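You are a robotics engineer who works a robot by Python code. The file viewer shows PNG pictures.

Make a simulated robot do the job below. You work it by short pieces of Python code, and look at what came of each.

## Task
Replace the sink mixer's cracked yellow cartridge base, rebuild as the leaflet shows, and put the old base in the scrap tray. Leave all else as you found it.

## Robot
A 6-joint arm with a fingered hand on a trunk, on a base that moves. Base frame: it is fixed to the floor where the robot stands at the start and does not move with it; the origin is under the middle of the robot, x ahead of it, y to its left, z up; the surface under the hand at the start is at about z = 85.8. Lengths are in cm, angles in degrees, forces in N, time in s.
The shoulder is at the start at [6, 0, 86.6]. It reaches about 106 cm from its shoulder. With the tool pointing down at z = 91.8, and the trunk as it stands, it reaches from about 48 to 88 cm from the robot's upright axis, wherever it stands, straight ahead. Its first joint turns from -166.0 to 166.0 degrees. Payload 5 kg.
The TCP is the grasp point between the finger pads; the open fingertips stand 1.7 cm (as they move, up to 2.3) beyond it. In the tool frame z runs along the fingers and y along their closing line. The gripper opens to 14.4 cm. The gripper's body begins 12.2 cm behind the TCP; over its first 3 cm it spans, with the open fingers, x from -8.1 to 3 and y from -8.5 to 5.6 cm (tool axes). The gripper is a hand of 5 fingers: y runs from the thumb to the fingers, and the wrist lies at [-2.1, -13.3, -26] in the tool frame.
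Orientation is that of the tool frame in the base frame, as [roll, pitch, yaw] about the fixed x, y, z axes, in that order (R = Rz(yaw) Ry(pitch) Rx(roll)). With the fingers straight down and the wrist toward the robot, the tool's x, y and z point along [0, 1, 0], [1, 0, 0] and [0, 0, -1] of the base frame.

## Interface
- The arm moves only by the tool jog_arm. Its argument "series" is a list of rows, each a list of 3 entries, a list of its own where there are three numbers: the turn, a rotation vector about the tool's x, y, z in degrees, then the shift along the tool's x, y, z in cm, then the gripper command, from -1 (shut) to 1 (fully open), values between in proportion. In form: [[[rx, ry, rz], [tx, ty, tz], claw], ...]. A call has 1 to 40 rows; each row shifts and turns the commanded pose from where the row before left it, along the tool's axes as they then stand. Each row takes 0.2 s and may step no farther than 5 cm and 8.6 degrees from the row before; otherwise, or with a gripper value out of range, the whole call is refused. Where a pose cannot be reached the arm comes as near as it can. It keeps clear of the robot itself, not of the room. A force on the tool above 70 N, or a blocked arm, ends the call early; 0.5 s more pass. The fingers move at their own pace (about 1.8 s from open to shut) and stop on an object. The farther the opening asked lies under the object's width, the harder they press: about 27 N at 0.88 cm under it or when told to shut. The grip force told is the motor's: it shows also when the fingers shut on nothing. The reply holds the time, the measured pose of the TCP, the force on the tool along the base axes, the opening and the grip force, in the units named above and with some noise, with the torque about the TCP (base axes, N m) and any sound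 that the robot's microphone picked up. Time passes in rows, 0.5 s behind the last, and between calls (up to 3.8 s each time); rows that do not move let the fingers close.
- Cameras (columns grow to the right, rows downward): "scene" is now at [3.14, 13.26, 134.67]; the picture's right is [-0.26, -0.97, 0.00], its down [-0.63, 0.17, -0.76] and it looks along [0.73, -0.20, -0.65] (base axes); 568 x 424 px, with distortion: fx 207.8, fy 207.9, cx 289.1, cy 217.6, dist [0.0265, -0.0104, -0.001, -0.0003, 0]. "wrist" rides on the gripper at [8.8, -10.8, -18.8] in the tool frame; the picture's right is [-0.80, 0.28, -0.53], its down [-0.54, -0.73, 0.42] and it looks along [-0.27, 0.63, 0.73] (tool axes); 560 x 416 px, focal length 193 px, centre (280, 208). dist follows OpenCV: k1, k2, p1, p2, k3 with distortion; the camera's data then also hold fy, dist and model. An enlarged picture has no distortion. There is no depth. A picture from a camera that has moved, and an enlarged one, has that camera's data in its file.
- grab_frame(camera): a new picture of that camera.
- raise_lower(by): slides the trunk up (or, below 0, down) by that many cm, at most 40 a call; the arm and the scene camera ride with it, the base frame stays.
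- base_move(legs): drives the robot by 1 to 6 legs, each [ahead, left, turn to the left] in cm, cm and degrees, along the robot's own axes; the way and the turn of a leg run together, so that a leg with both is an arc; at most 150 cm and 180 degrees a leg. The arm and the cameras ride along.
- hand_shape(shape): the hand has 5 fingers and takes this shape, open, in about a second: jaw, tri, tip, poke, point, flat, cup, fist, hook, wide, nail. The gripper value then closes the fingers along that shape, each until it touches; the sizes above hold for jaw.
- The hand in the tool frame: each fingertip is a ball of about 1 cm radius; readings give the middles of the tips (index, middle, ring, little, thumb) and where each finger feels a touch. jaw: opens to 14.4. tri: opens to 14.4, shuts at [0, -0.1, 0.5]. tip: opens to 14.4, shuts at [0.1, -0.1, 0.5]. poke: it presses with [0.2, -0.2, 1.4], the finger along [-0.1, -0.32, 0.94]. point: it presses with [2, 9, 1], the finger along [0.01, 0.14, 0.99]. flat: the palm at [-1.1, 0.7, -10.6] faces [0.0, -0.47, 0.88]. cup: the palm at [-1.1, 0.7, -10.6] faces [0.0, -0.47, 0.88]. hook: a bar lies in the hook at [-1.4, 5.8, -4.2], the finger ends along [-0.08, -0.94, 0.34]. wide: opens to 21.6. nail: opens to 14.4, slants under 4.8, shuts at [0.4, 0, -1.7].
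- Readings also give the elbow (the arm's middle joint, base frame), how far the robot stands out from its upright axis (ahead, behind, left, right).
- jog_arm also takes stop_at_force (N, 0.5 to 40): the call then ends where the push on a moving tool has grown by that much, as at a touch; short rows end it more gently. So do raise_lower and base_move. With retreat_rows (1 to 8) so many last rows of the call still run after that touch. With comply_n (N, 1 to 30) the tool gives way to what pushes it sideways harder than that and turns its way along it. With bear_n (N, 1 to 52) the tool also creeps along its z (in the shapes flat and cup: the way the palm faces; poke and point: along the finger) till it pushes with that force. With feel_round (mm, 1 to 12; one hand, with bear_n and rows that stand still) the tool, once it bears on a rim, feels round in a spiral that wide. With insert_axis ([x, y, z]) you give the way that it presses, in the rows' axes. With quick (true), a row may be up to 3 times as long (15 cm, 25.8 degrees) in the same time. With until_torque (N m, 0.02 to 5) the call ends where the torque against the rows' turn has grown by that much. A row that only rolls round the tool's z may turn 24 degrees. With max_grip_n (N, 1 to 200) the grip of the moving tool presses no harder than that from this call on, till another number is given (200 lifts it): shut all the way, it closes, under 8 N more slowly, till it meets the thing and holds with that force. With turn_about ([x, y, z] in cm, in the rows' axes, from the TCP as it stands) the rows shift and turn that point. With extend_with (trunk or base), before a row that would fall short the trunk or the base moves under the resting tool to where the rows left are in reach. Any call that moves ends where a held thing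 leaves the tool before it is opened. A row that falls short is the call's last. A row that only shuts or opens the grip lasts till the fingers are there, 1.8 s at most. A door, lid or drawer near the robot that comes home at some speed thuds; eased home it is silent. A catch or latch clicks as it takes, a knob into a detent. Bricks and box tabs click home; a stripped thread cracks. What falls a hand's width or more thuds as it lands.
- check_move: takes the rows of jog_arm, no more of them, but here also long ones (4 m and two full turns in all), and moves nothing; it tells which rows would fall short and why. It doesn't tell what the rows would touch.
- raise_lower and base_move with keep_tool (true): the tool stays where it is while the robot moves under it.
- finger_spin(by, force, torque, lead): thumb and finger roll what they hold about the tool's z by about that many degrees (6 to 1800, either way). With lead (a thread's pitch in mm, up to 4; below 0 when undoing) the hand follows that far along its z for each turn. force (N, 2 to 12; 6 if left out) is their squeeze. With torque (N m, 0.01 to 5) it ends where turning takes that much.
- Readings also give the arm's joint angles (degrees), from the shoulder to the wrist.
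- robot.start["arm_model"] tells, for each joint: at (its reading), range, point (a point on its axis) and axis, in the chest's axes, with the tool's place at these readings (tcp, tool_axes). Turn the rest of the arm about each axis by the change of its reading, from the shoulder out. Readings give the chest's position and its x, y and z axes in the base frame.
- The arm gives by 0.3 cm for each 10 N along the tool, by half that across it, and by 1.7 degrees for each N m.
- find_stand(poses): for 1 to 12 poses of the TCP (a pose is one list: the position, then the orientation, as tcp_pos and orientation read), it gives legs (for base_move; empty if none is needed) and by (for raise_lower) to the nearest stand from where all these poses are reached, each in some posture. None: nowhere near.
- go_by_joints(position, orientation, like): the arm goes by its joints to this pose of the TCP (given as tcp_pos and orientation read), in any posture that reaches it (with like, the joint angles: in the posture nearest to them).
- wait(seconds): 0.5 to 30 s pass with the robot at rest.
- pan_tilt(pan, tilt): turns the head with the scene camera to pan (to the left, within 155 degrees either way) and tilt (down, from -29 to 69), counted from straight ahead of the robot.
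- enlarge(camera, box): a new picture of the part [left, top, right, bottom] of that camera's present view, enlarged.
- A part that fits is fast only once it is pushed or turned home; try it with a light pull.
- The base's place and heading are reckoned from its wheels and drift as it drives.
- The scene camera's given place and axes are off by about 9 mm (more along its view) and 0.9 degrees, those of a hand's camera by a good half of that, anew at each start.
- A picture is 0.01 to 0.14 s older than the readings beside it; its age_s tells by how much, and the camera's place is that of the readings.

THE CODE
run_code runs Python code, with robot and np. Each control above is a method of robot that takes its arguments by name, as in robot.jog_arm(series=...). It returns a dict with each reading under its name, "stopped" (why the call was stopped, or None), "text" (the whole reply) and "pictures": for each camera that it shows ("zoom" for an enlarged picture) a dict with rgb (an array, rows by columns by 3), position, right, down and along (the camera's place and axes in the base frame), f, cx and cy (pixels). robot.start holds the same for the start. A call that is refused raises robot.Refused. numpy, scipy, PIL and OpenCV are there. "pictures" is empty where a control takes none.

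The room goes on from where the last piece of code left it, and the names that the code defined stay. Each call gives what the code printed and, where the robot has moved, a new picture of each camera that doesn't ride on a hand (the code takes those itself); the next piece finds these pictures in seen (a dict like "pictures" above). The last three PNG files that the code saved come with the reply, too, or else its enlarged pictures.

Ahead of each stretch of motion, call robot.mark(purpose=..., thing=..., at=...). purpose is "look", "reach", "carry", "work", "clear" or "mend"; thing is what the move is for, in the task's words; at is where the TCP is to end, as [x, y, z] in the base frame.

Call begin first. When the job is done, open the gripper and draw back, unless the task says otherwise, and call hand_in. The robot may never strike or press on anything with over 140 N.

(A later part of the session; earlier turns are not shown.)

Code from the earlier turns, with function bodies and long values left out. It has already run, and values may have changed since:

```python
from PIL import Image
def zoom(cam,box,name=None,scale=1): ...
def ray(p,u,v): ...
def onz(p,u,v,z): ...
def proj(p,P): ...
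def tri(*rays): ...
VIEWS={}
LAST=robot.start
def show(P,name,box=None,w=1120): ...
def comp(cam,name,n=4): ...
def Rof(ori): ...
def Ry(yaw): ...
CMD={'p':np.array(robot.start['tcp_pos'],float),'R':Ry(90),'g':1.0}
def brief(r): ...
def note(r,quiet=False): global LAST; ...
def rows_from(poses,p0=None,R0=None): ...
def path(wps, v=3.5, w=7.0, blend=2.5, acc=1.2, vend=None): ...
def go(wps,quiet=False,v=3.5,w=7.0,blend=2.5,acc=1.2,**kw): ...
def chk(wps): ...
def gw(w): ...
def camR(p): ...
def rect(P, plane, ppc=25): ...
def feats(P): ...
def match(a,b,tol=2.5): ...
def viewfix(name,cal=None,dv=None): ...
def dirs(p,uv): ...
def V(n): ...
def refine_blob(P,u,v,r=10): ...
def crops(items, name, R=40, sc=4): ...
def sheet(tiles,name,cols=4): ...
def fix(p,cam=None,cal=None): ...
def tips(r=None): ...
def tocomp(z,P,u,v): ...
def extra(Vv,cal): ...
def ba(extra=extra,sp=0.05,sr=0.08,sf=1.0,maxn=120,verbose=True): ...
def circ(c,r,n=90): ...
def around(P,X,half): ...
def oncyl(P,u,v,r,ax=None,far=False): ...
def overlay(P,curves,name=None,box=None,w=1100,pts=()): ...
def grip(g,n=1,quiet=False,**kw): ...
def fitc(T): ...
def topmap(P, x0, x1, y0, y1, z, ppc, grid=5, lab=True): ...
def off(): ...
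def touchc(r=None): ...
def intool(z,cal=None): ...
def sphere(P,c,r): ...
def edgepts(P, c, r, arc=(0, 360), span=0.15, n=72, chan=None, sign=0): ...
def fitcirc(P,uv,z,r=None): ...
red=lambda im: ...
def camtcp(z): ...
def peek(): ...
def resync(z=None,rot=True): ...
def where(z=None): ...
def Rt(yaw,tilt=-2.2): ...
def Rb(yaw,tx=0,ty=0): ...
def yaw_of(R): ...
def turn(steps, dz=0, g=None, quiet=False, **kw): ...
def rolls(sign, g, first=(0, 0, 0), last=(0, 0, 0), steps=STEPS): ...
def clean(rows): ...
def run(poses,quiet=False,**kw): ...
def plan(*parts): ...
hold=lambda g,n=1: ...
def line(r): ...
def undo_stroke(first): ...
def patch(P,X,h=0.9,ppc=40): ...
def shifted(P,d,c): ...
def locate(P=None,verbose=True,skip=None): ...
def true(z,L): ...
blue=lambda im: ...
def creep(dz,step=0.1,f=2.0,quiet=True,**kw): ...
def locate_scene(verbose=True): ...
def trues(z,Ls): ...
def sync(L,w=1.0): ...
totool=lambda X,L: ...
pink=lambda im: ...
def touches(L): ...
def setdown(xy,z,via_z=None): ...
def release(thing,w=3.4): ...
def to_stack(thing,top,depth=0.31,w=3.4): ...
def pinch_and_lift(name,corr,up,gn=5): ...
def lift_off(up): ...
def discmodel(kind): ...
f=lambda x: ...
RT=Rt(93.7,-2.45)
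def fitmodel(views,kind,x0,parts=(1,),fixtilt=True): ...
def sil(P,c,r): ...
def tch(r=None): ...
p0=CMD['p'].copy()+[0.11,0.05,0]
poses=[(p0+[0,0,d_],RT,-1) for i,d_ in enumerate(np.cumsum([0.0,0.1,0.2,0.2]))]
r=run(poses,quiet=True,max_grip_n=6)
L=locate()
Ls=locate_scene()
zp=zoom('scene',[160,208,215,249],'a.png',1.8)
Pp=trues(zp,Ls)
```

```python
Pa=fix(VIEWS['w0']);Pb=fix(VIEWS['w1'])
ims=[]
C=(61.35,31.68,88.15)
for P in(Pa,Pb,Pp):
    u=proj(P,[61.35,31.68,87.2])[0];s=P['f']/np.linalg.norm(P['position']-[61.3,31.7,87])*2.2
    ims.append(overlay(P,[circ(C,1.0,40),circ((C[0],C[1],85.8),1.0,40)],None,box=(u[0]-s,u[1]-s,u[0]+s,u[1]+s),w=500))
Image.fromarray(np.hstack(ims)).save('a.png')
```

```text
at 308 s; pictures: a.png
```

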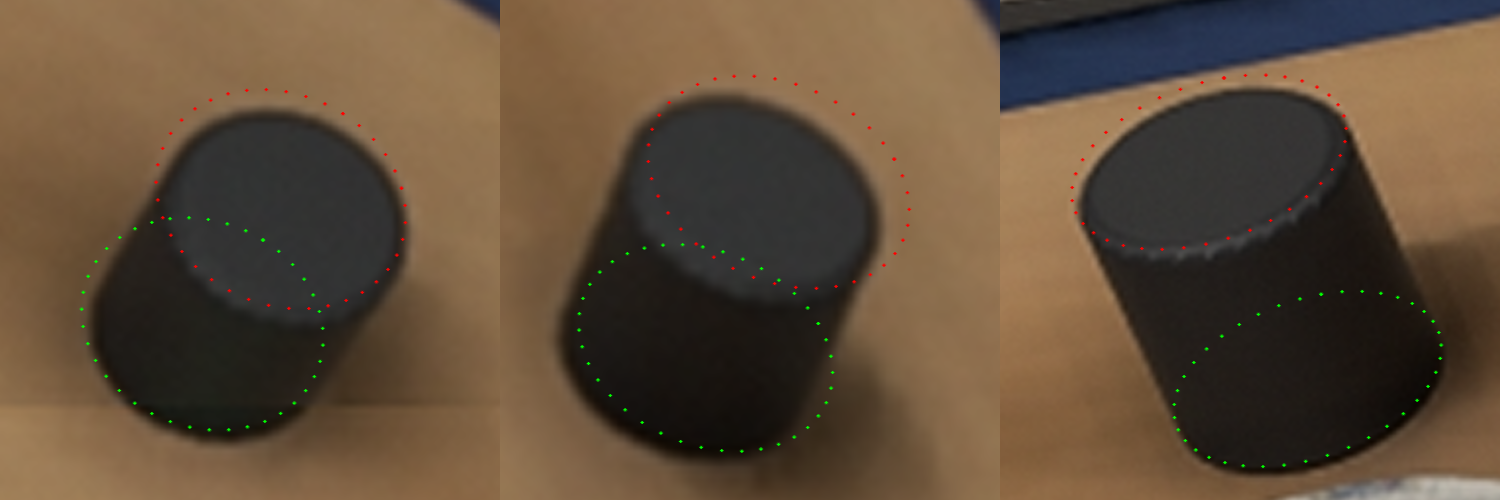

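```python
PEG=np.array([61.3,31.68,88.08])
off=CMD['p']-L['p'];print(off)
CMD['p']=CMD['p']-off   # frame of the map from here on
tgt=np.array([61.42,31.62,89.3])
robot.mark(purpose='carry',thing='orange seal',at=[61.42,31.62,88.75])
p0=CMD['p'].copy()+[0.1,0,0]
ps=plan(lambda:[(p0+[0,0,d_],RT,-1) for d_ in np.cumsum([0.08,0.2,0.25,0.3,0.4,0.5])],
        lambda:path([(CMD['p']+[0,0,1.2],RT,None),((56,0,100.5),RT,None),((61.42,31.62,95),RT,None),(tgt,RT,None)],v=3.0,acc=0.8,blend=3.5))
r=run(ps,quiet=True,max_grip_n=6);line(r);tch()
L=locate()
zw=zoom('wrist',[225,205,315,272],'a.png',1.8)
zs=zoom('scene',[160,200,215,241],'b.png',1.8)
```

```text
[0.1  0.   0.13]
314.5 [61.53, 31.7, 89.44] [177.6, -0.1, 93.7] F [0.1, -1.2, 1.0] mean None M [-0.02, 0.0, 0.03] w 2.26 5.9 None None
['fingertips: [[1.31, 1.87, 0.74], [-1.29, 2.06, 0.54], [-3.64, -0.6, -9.32], [-5.34, -0.78, -9.9], [0.02, -2.56, 0.43]]', 'touch: [[0.86, 1.3, 0.61], [-0.91, 1.35, 0.52], -, -, [0.1, -1.67, 0.51]]']
located [61.54 31.75 89.45] [177.67  -0.04  93.69] +- [0.02 0.01 0.02] reading [61.53 31.7  89.44] n 1101 ['BR'] d [ 0.    0.04 -0.04 -0.04  0.01 -0.01]
at 315 s; pictures: scene, a.png, b.png
```

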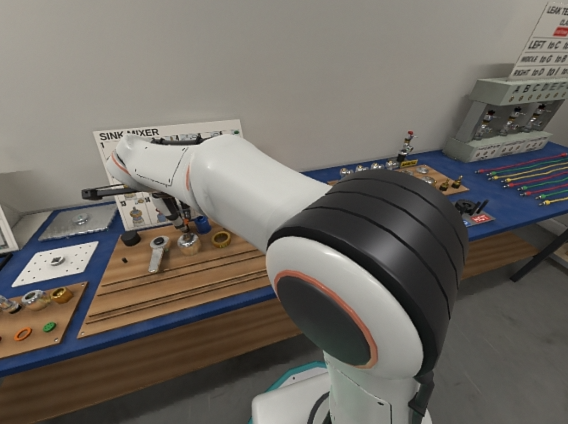

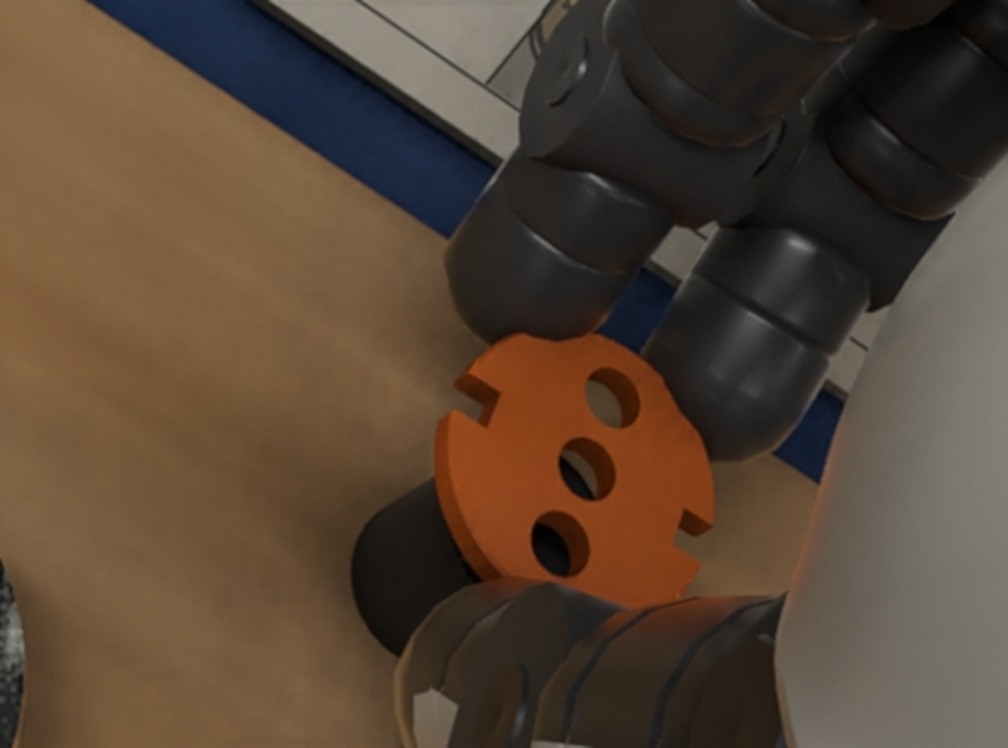

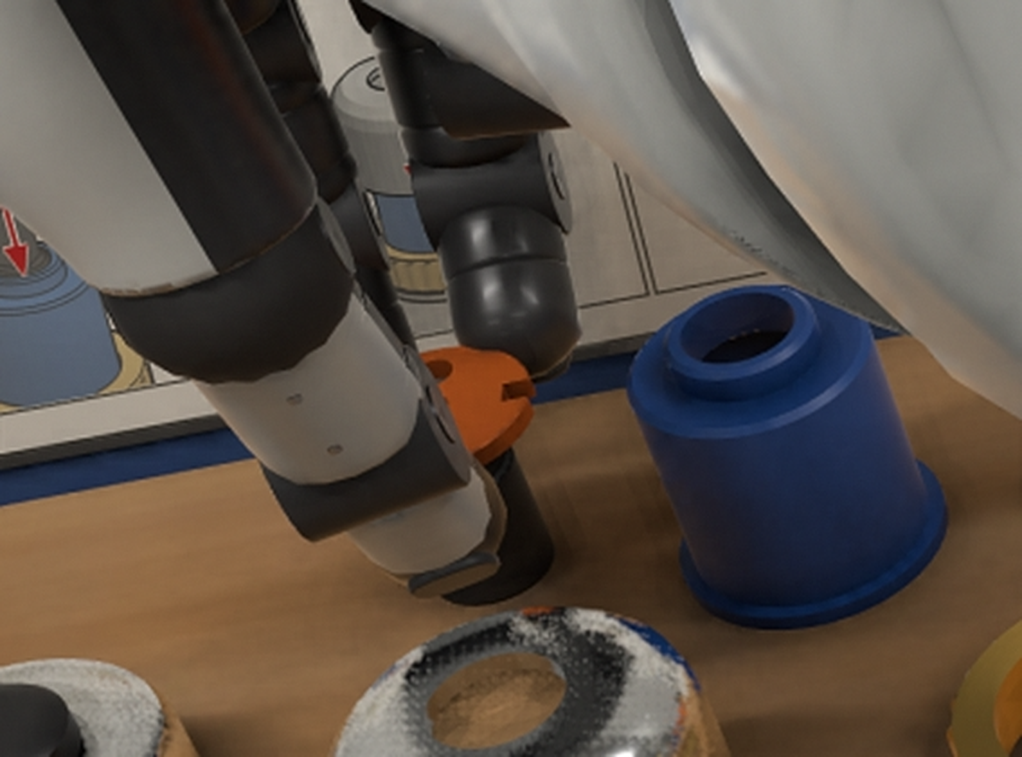

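```python
sync(L)
ps=path([((61.42,31.62,89.1),RT,None),((61.42,31.62,88.68),RT,None)],v=0.12,acc=0.1,blend=0.1)
r=run(ps,quiet=True,stop_at_force=2.0,max_grip_n=6);line(r);tch()
L=locate()
zw=zoom('wrist',[225,205,315,272],'a.png',1.8)
zs=zoom('scene',[160,200,215,241],'b.png',1.8)
```

```text
sync [0.12 0.13 0.15]
STOPPED: stopped in row 8: the force on the tool changed by as much as was asked; the commanded pose now lies on the row's line, as far along as the tool got
316.7 [61.28, 31.55, 88.77] [177.6, -0.1, 93.7] F [0.5, 0.5, 1.3] mean None M [-0.01, -0.01, -0.02] w 2.01 6.1 None stopped in row 8: the force on the tool changed by as much as was asked; the commanded pose now lies on the row's line, as far along as the tool got
['fingertips: [[1.32, 1.91, 0.54], [-1.18, 1.94, 0.58], [-3.64, -0.6, -9.32], [-5.34, -0.78, -9.9], [-0.07, -2.58, 0.54]]', 'touch: [[0.94, 1.33, 0.59], [-0.92, 1.32, 0.58], -, -, [0.05, -1.84, 0.45]]']
located [61.34 31.71 88.82] [177.63  -0.04  93.66] +- [0.02 0.01 0.02] reading [61.28 31.55 88.77] n 1099 ['BR'] d [-0.08  0.22 -0.02 -0.02  0.11  0.01]
at 317 s; pictures: scene, a.png, b.png
```

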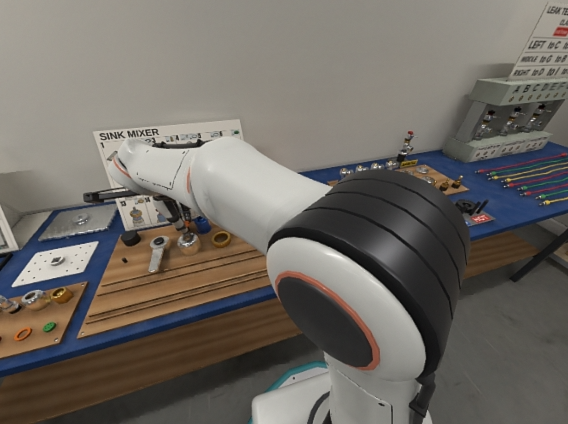

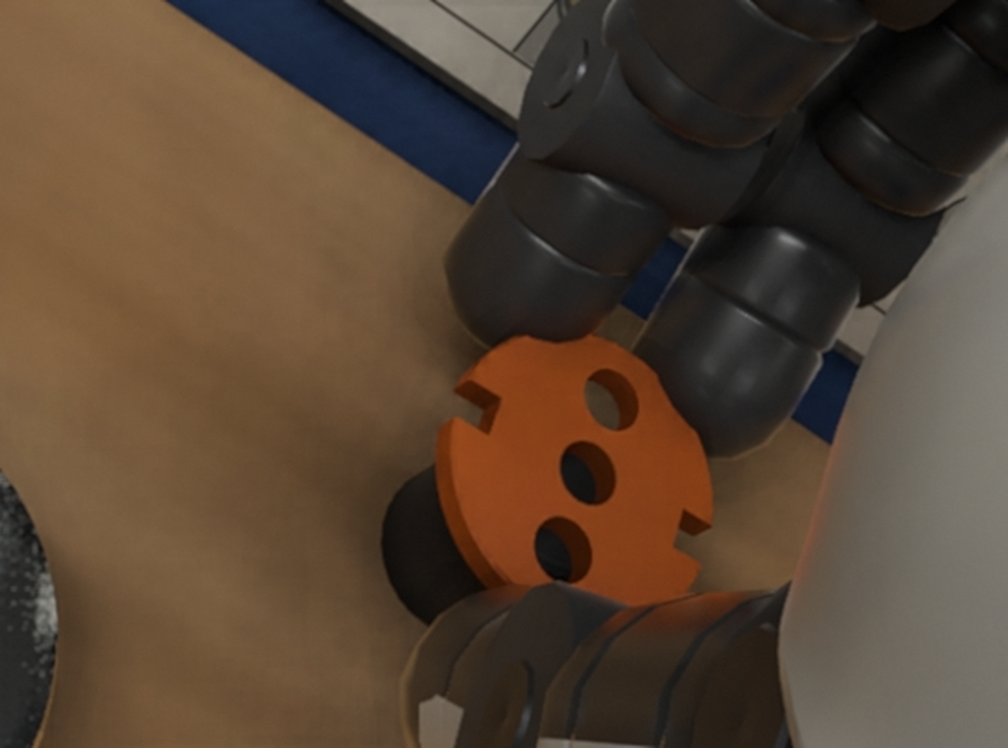

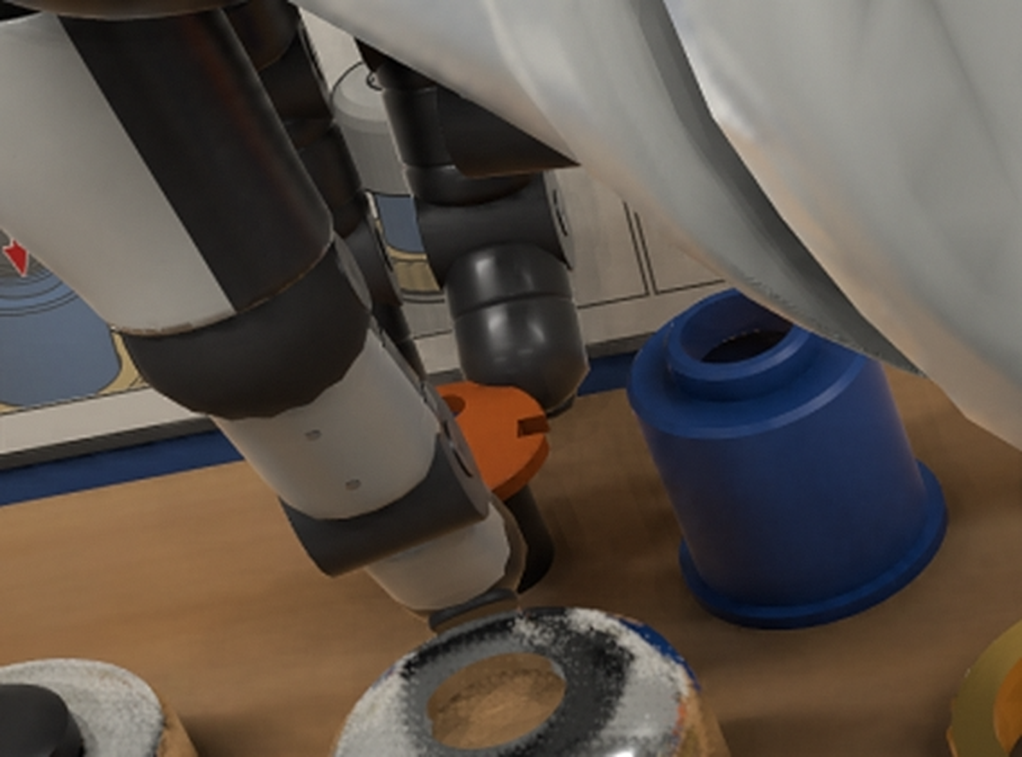

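```python
ZO=L['p'].copy();CMD['p']=L['p'].copy()
robot.mark(purpose='clear',thing='orange seal',at=[61.34,31.7,93])
r=grip(gw(3.7),1,quiet=True);line(r)
zo=zoom('wrist',[225,205,315,272],'c.png',1.2);Lo=locate()
robot.mark(purpose='reach',thing='old yellow cartridge base',at=[54.26,-9.87,96.8])
r=go([((61.34,31.7,96),RT,None),((56,0,102),RT,None),((54.3,-9.87,101.5),RT,None),((54.3,-9.87,97.9),RT,None)],quiet=True,v=3.2,acc=0.8,blend=3);line(r)
L=locate()
zw=zoom('wrist',[235,205,315,265],'a.png',1.8)
zs=zoom('scene',[298,174,342,207],'b.png',1.8)
```

```text
318.2 [61.27, 31.56, 88.72] [177.6, -0.1, 93.7] F [0.2, 1.0, 0.0] mean [0.17, -0.01, 0.68] M [-0.01, 0.02, -0.05] w 3.66 0.1 None None
located [61.33 31.72 88.76] [177.65  -0.04  93.67] +- [0.02 0.01 0.02] reading [61.27 31.56 88.72] n 1116 ['BR'] d [-0.08  0.21 -0.02 -0.02  0.1   0.01]
323.5 [54.3, -10.11, 97.94] [177.6, -0.2, 93.7] F [0.3, -0.1, -0.1] mean None M [-0.01, 0.01, 0.0] w 3.67 0.1 None None
located [ 54.38 -10.15  97.9 ] [177.56  -0.12  93.7 ] +- [0.01 0.01 0.01] reading [ 54.3  -10.11  97.94] n 511 ['BR', 'FR', 'pBL', 'pFL', 'pFR', 'rF'] d [ 0.01  0.    0.07 -0.02  0.   -0.05]
at 324 s; pictures: scene, c.png, a.png, b.png
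```

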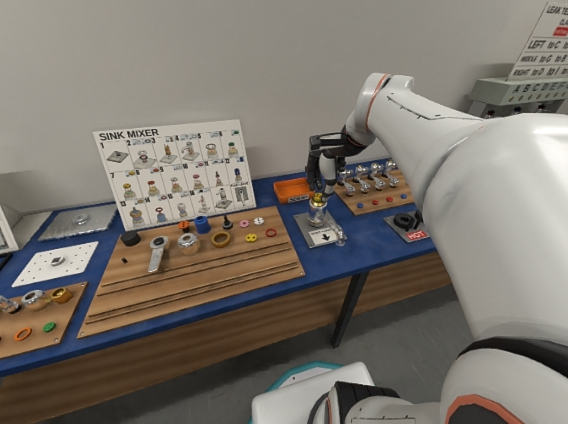

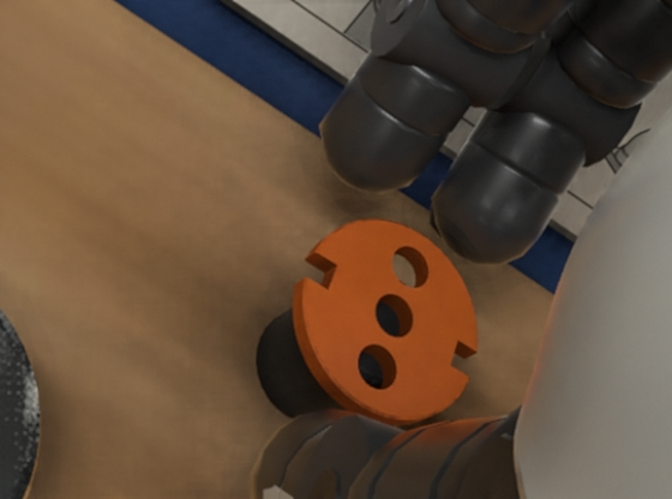

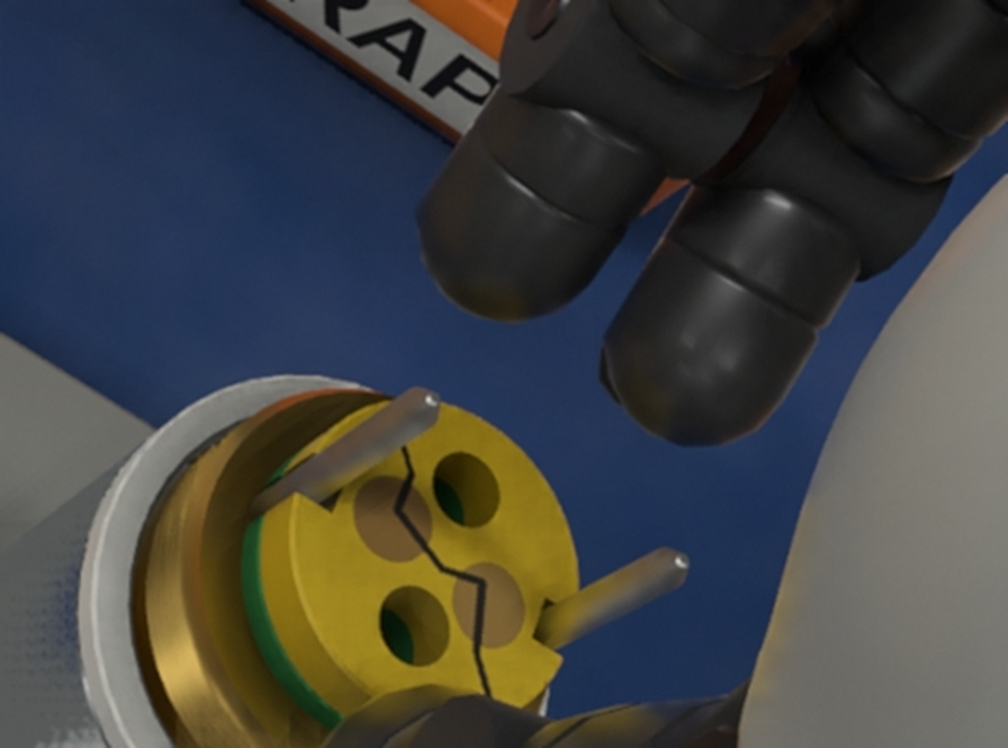

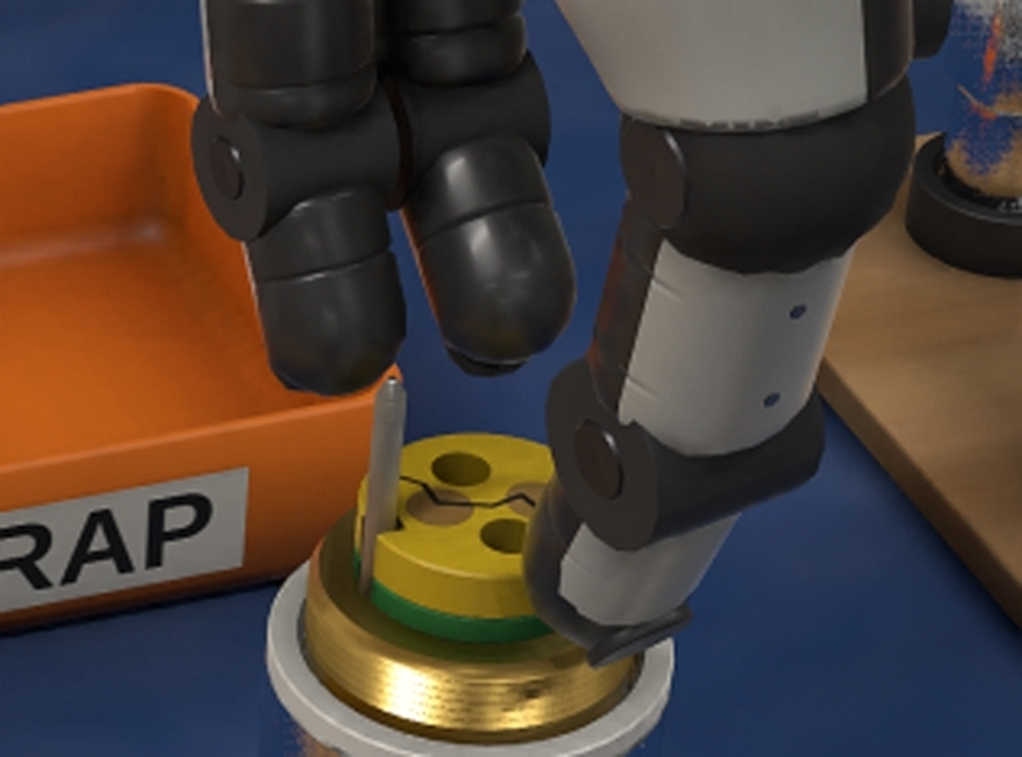

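```python
Ls=locate_scene();Ps=trues(zs,Ls);Pw=true(zw,L)
def on_tool_x(P,u,v,x,L):
    o,d=ray(P,u,v);o=totool(o,L);d=L['R'].inv().apply(d);return o+d*(x-o[0])/d[0]
for x in (0,0.25,0.5): print('thumb nail',on_tool_x(Ps,592/1.8,664/1.8,x,L),on_tool_x(Ps,690/1.8,615/1.8,-x,L))
print('mid nail',on_tool_x(Ps,490/1.8,375/1.8,-1.22,L))
X,e=tri(ray(Pw,603/1.8,380/1.8),ray(Ps,452/1.8,357/1.8));print(totool(X,L),e)
tch()
for a,b in [((466,489),(461,469)),((414,626),(510,536))]: print(tri(ray(Pw,*(np.array(a)/1.8)),ray(Ps,*(np.array(b)/1.8))))
zt=zoom('scene',[268,165,328,210],'a.png',1.8);Pt_=trues(zt,Ls)
overlay(Pt_,[circ((72.5,-7.5,85.2),1.67),circ((72.5,-6,85.2),3.5)],'a.png')
wv=comp('wrist','w21');Image.fromarray(topmap(true(wv,L),62,84,-18,4,85.2,40)).save('b.png')
```

```text
scene located [ 0.01 -0.    0.02 -0.03 -0.    0.  ] 1129 ['BR', 'FR', 'pBL', 'rF', 'FL']
thumb nail [ 0.   -3.04  2.04] [ 0.   -5.13 -0.33]
thumb nail [ 0.25 -3.46  1.66] [-0.25 -4.73  0.03]
thumb nail [ 0.5  -3.87  1.27] [-0.5  -4.34  0.39]
mid nail [-1.22  2.83  1.77]
[-0.4   2.22  0.88] [0.10966600886494098, 0.10966600886493762]
['fingertips: [[1.21, 2.89, 0.63], [-1.16, 2.8, 0.54], [-3.53, -1.03, -7.94], [-5.05, -1.26, -8.7], [0.01, -3.07, 0.49]]']
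(array([54.99, -9.83, 96.49]), [0.003833646179415263, 0.0038336461794123314])
(array([53.38, -9.89, 96.5 ]), [0.0012914956640257696, 0.0012914956640173113])
at 324 s; pictures: a.png, b.png
```

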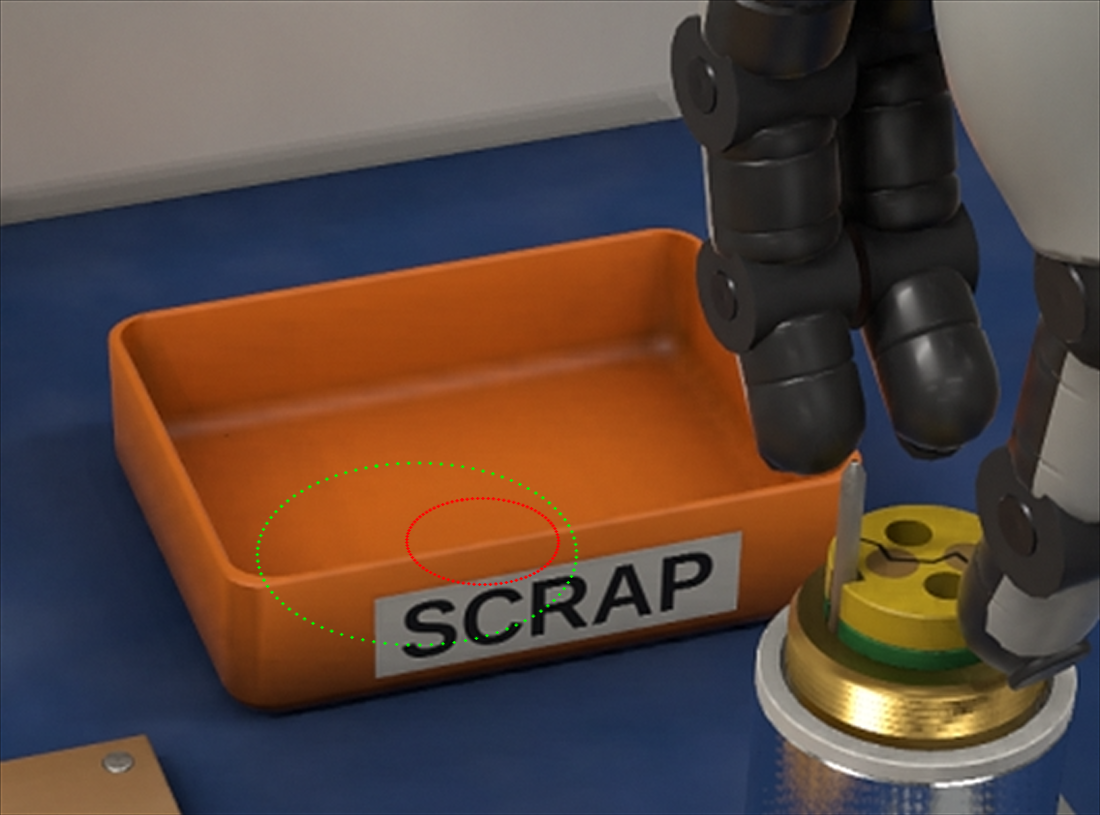

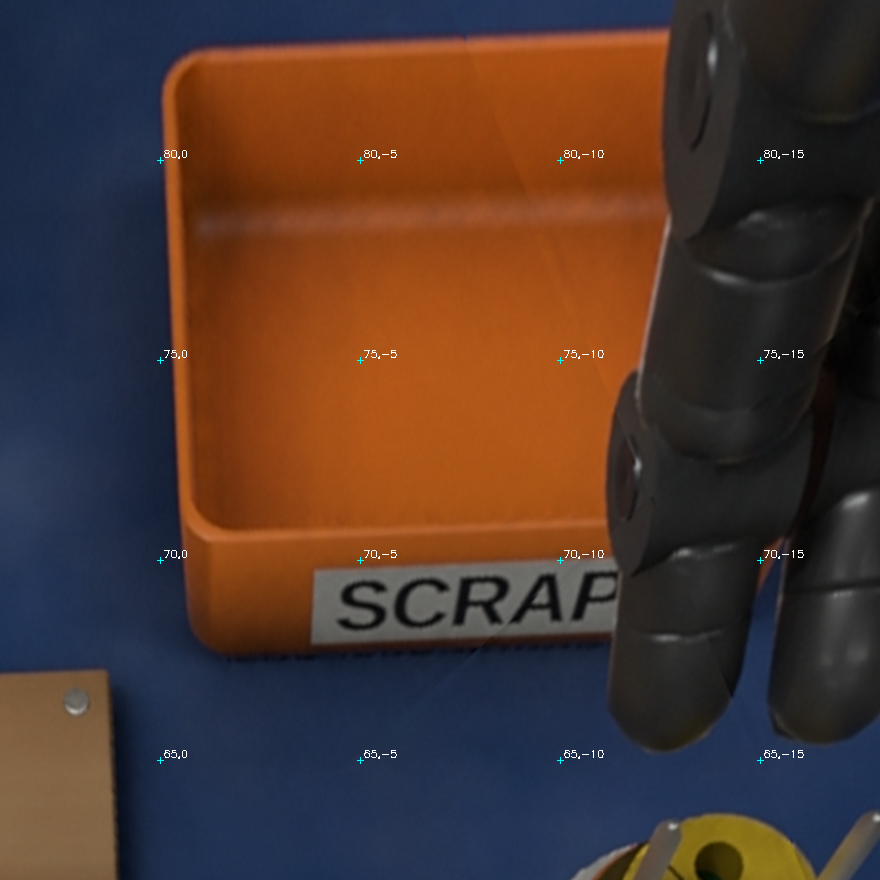

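```python
sync(L)
tgt=np.array([54.26,-9.89,96.84])
ps=path([((54.26,-9.89,97.5),RT,None),(tgt,RT,None)],v=0.3,acc=0.15,blend=0.15)
r=run(ps,quiet=True,stop_at_force=4);line(r)
L=locate()
if not r['stopped'] and np.abs(L['p']-tgt).max()<0.12:
    r=grip(-1,1,quiet=True,max_grip_n=7);line(r);tch()
    L=locate()
zw=zoom('wrist',[235,205,315,265],'a.png',1.8)
zs=zoom('scene',[298,174,342,207],'b.png',1.8)
```

```text
sync [ 0.08 -0.28 -0.  ]
325.2 [54.19, -9.93, 96.91] [177.6, -0.2, 93.7] F [0.3, 0.2, -0.5] mean None M [-0.01, 0.01, 0.01] w 3.67 0.0 None None
located [54.25 -9.9  96.84] [177.67  -0.14  93.7 ] +- [0.01 0.01 0.02] reading [54.19 -9.93 96.91] n 444 ['BR', 'FR', 'pBL', 'pFL', 'pFR', 'rF'] d [ 0.   -0.14 -0.02  0.03  0.07 -0.09]
326.5 [54.14, -9.94, 96.94] [177.6, -0.2, 93.7] F [-1.6, 0.2, -0.8] mean [-0.54, 0.16, 0.41] M [0.03, 0.01, 0.01] w 2.62 7.1 None None
['fingertips: [[1.24, 2.16, 0.5], [-1.31, 2.22, 0.54], [-3.47, -0.91, -8.51], [-5.1, -1.08, -9.32], [0.01, -2.45, 0.47]]', 'touch: [[0.87, 1.51, 0.63], [-0.92, 1.51, 0.55], -, -, [0.04, -1.58, 0.5]]']
located [54.18 -9.91 96.86] [177.59  -0.11  93.7 ] +- [0.01 0.01 0.01] reading [54.14 -9.94 96.94] n 439 ['BR', 'FR', 'pBL', 'pFL', 'pFR', 'rF'] d [ 0.03 -0.1   0.1   0.06  0.06 -0.01]
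at 327 s; pictures: scene, a.png, b.png
```

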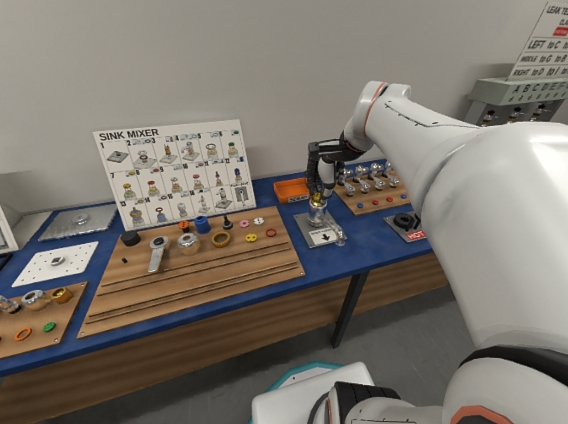

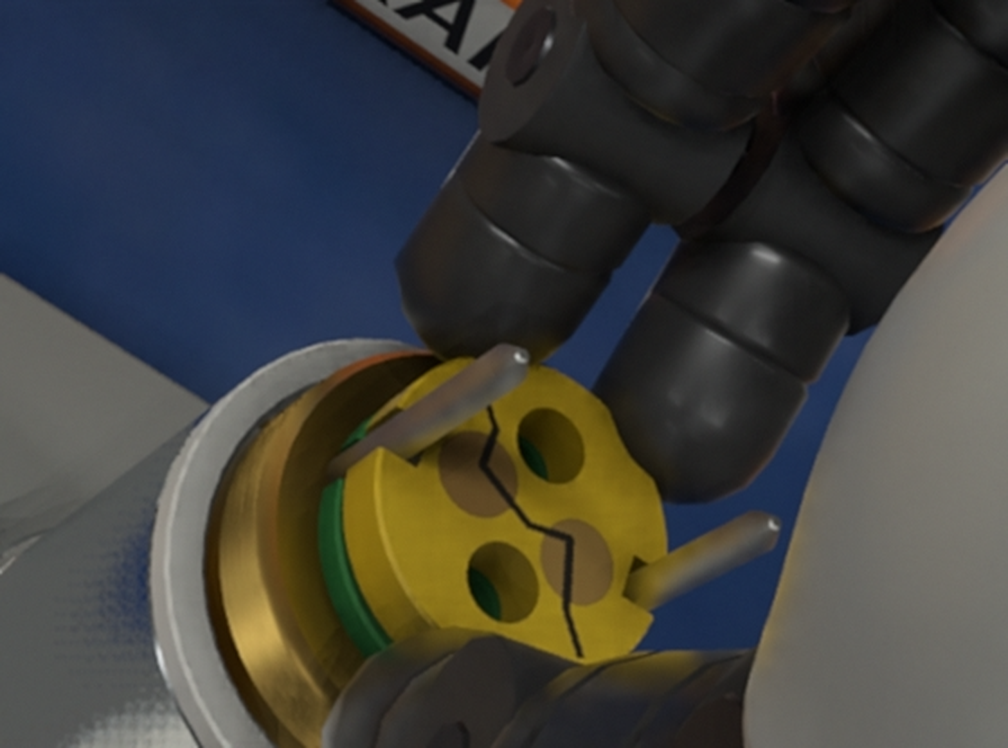

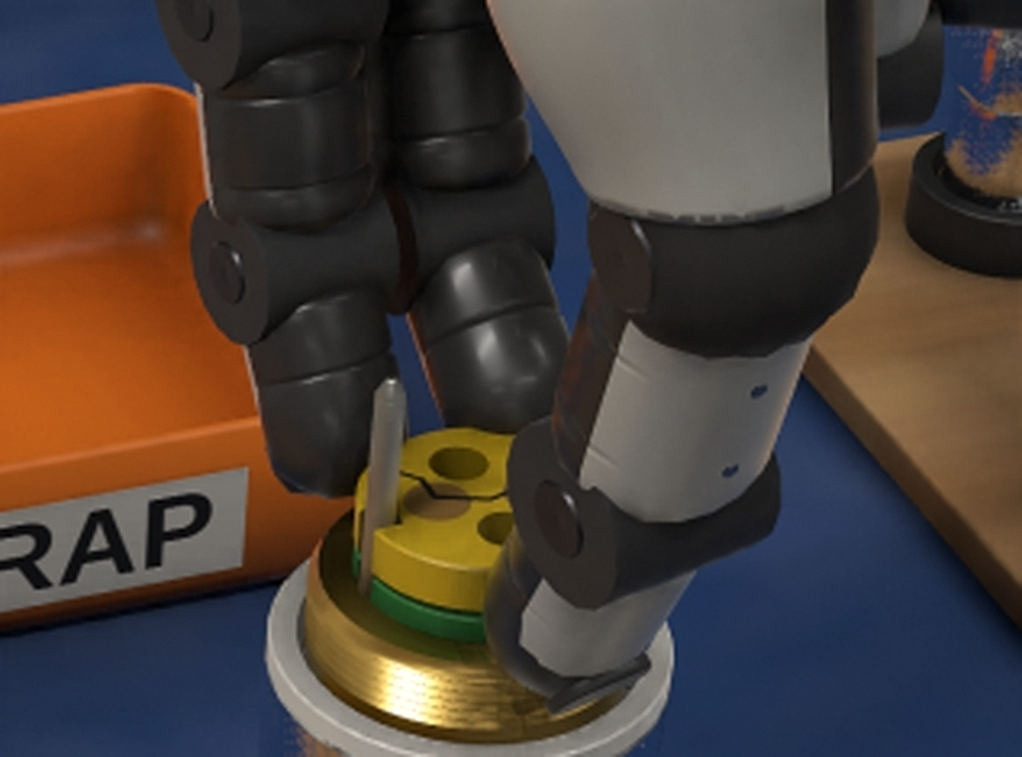

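```python
robot.mark(purpose='carry',thing='old yellow cartridge base',at=[73.2,-7.5,87.1])
p0=CMD['p'].copy()+[-0.03,0,0]
poses=[(p0+[0,0,d_],RT,-1) for i,d_ in enumerate(np.cumsum([0.1,0.2,0.3,0.35,0.3,0.2]))]
r=run(poses,quiet=True,max_grip_n=7);line(r);tch()
L=locate()
zw=zoom('wrist',[235,205,315,265],'a.png',1.8)
zs=zoom('scene',[298,174,342,207],'b.png',1.8)
```

```text
328.1 [53.98, -9.74, 98.29] [177.6, -0.1, 93.7] F [-1.3, -1.0, -0.5] mean None M [-0.04, 0.0, 0.04] w 2.58 7.0 None None
['fingertips: [[1.24, 2.16, 0.5], [-1.26, 2.08, 0.46], [-3.48, -0.72, -9.26], [-5.16, -0.78, -9.99], [0.01, -2.45, 0.47]]', 'touch: [[0.84, 1.41, 0.59], [-0.89, 1.48, 0.49], -, -, [0.14, -1.63, 0.61]]']
located [54.18 -9.84 98.25] [177.56  -0.07  93.71] +- [0.01 0.01 0.02] reading [53.98 -9.74 98.29] n 528 ['BR', 'FR', 'pBL', 'pFL', 'pFR', 'rF'] d [-0.06 -0.14 -0.07 -0.06  0.02  0.02]
at 328 s; pictures: scene, a.png, b.png
```

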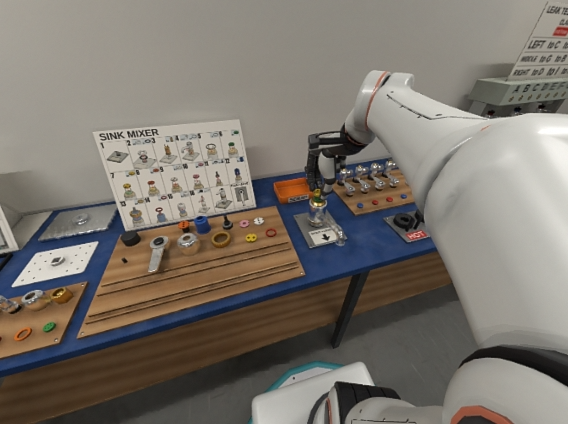

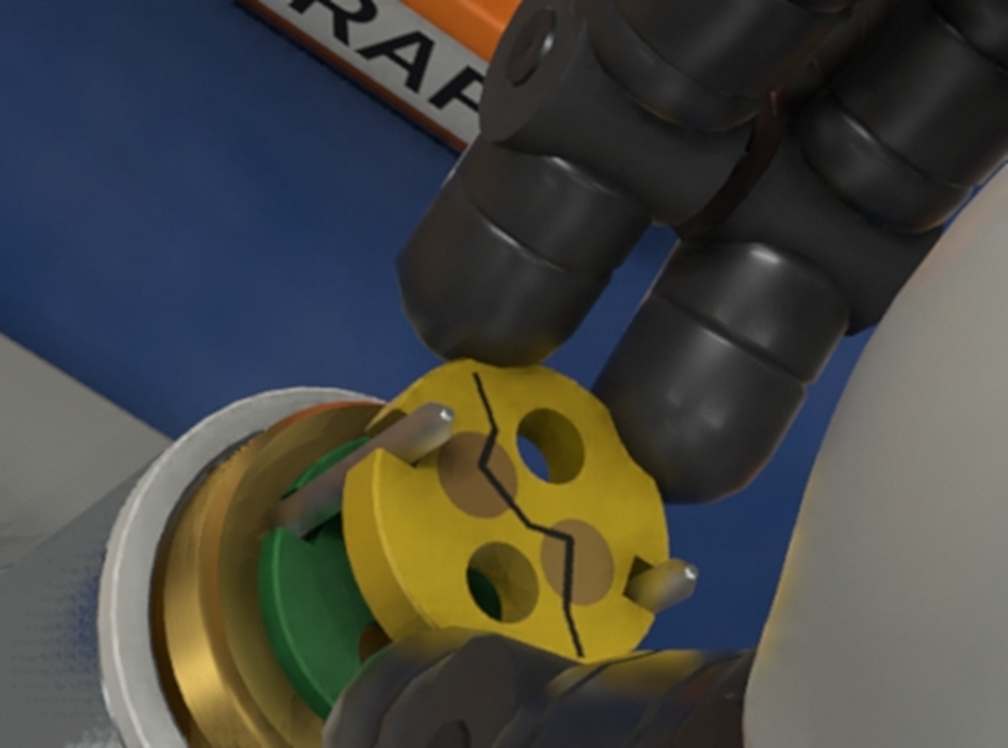

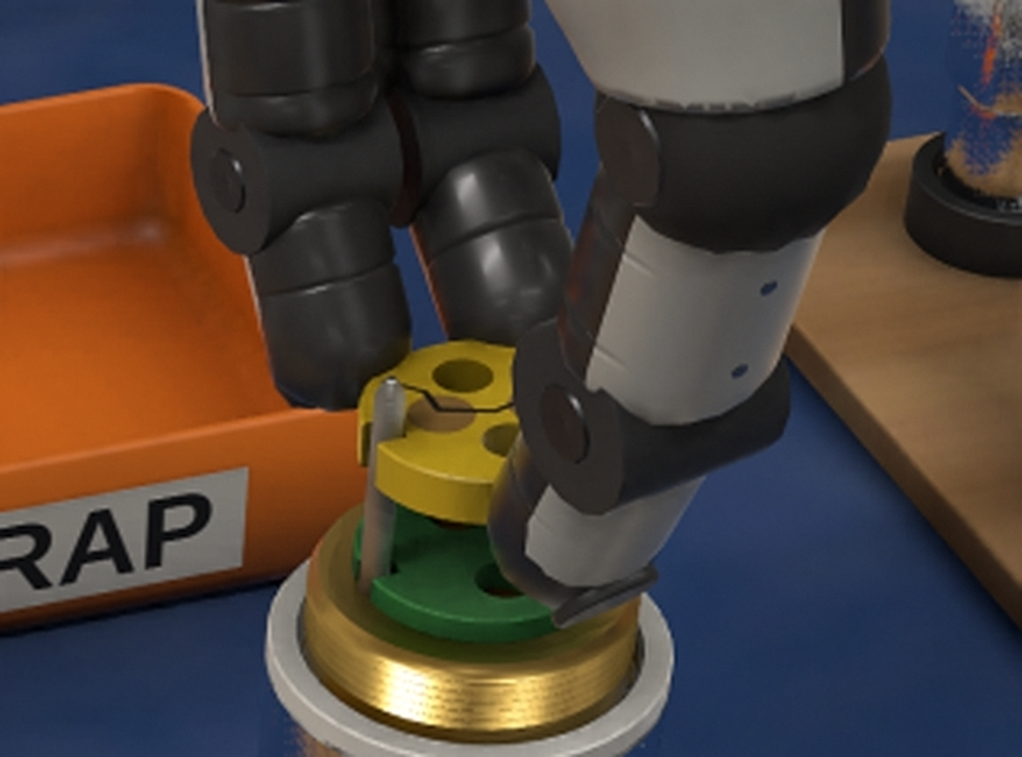

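```python
sync(L)
RS_=Rt(148,-2.45)
rows=rows_from([(np.array([73.2,-7.5,96]),RS_,-1),(np.array([73.2,-7.5,87.1]),RS_,-1)])
c=robot.check_move(series=rows);print(c['text'])
p0=CMD['p'].copy()+[-0.04,-0.03,0]
if 'short' not in c['text'] or 'no row' in c['text'].lower():
    ps=plan(lambda:[(p0+[0,0,d_],RT,-1) for d_ in np.cumsum([0.1,0.25,0.35,0.45,0.55,0.6])],
        lambda:path([(CMD['p']+[0,0,1.6],RT,None),((72.5,-7.6,97),RS_,None),((73.2,-7.5,92),RS_,None),((73.2,-7.5,87.9),RS_,None)],v=3.0,acc=0.8,blend=2.5))
    r=run(ps,quiet=True,max_grip_n=7);line(r);tch()
    L=locate()
    zw=zoom('wrist',[195,180,345,292],'a.png',1.8)
    zs=zoom('scene',[268,160,328,205],'b.png',1.8)
```

```text
sync [-0.05  0.05 -0.04]
every row is in reach
fingertips at the last pose, as now bent (base frame): [[73.2, -4.9, 86.8], [75.3, -6.3, 86.8], [75.5, -10.2, 96.4], [76.8, -11.2, 97.1], [71.8, -9.5, 86.7]]
332.9 [73.17, -7.5, 88.04] [177.6, -0.1, 147.8] F [-0.6, 0.7, 0.5] mean None M [0.0, 0.0, -0.04] w 2.5 7.2 None None
['fingertips: [[1.19, 2.14, 0.57], [-1.32, 2.19, 0.47], [-3.59, -0.55, -9.36], [-5.33, -0.74, -9.99], [-0.03, -2.41, 0.4]]', 'touch: [[0.89, 1.51, 0.67], [-0.92, 1.49, 0.52], -, -, [0.02, -1.52, 0.51]]']
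located [73.24 -7.53 87.85] [177.65  -0.2  147.76] +- [0.01 0.01 0.02] reading [73.17 -7.5  88.04] n 131 ['BR', 'pBR'] d [ 0.19  0.01 -0.    0.   -0.05 -0.05]
at 333 s; pictures: scene, a.png, b.png
```

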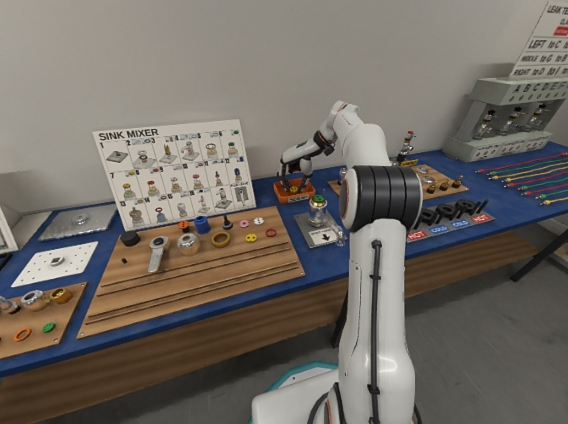

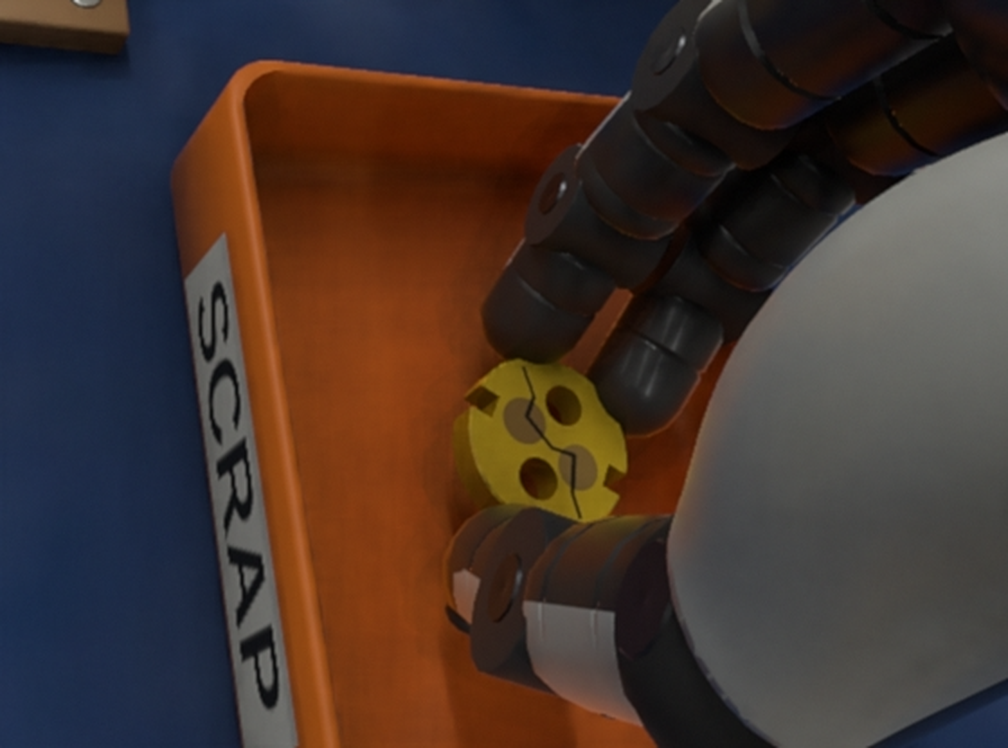

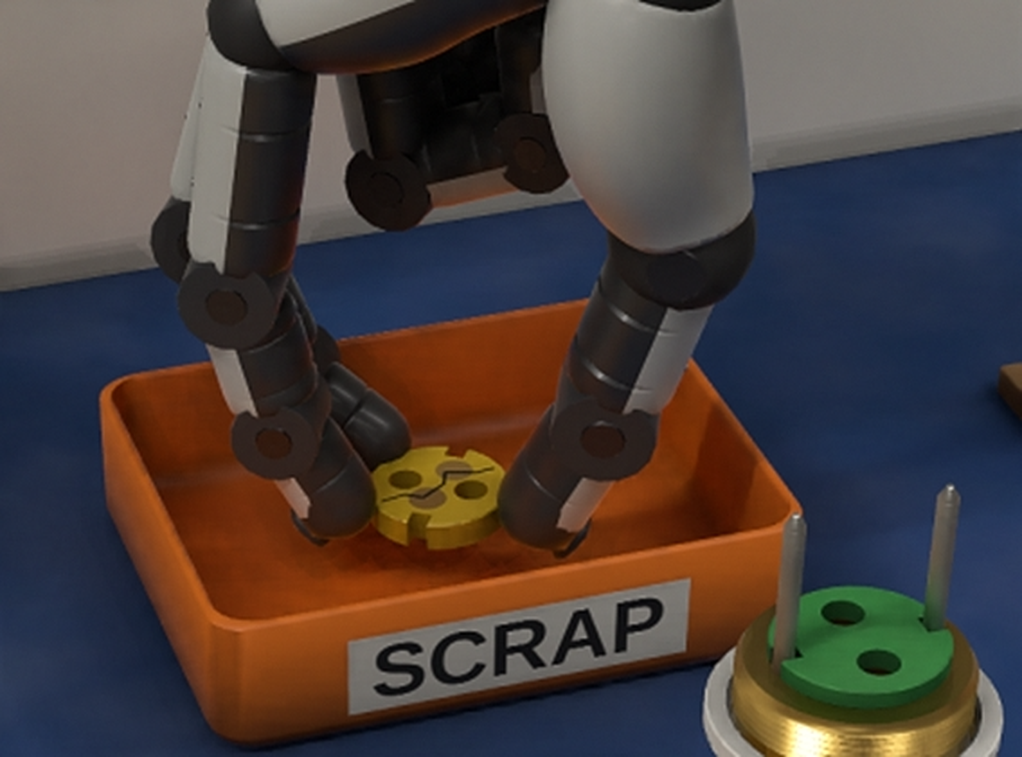

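```python
sync(L)
r=creep(-0.9,0.15,1.8,max_grip_n=7)
robot.mark(purpose='clear',thing='old yellow cartridge base',at=[73.2,-7.5,94])
r=grip(gw(3.8),1,quiet=True);line(r)
zs=zoom('scene',[268,160,328,205],'b.png',1.8)
L=locate();CMD['p']=L['p'].copy()
RY=Ry(165.8)
rows=rows_from([(np.array([73.2,-7.5,95]),RS_,-1),(np.array([52.05,12.17,93]),RY,-1),(np.array([52.05,12.17,85.2]),RY,-1)])
c=robot.check_move(series=rows);print(c['text'])
```

```text
sync [ 0.04 -0.03 -0.05]
STOPPED: stopped in row 6: the force on the tool changed by as much as was asked; the commanded pose now lies on the row's line, as far along as the tool got
334.8 [73.11, -7.55, 87.28] [177.7, -0.2, 147.8] F [0.4, 0.2, 0.4] mean None M [-0.01, -0.06, -0.01] w 2.5 7.1 None stopped in row 6: the force on the tool changed by as much as was asked; the commanded pose now lies on the row's line, as far along as the tool got
336.3 [73.11, -7.54, 87.3] [177.7, -0.2, 147.8] F [0.0, 0.5, 0.9] mean [0.0, 0.11, 0.93] M [-0.05, 0.0, -0.03] w 3.97 0.0 None None
located [73.26 -7.48 87.16] [177.7   -0.2  147.77] +- [0.01 0.01 0.02] reading [73.11 -7.54 87.3 ] n 138 ['BR', 'pBR'] d [ 0.2   0.02 -0.09 -0.02 -0.05 -0.09]
every row is in reach
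fingertips at the last pose, as now bent (base frame): [[51.4, 15.3, 84.7], [53.9, 14.7, 84.7], [55.0, 10.3, 93.4], [56.6, 9.9, 94.2], [51.1, 9.0, 84.9]]
at 336 s; pictures: scene, b.png
```

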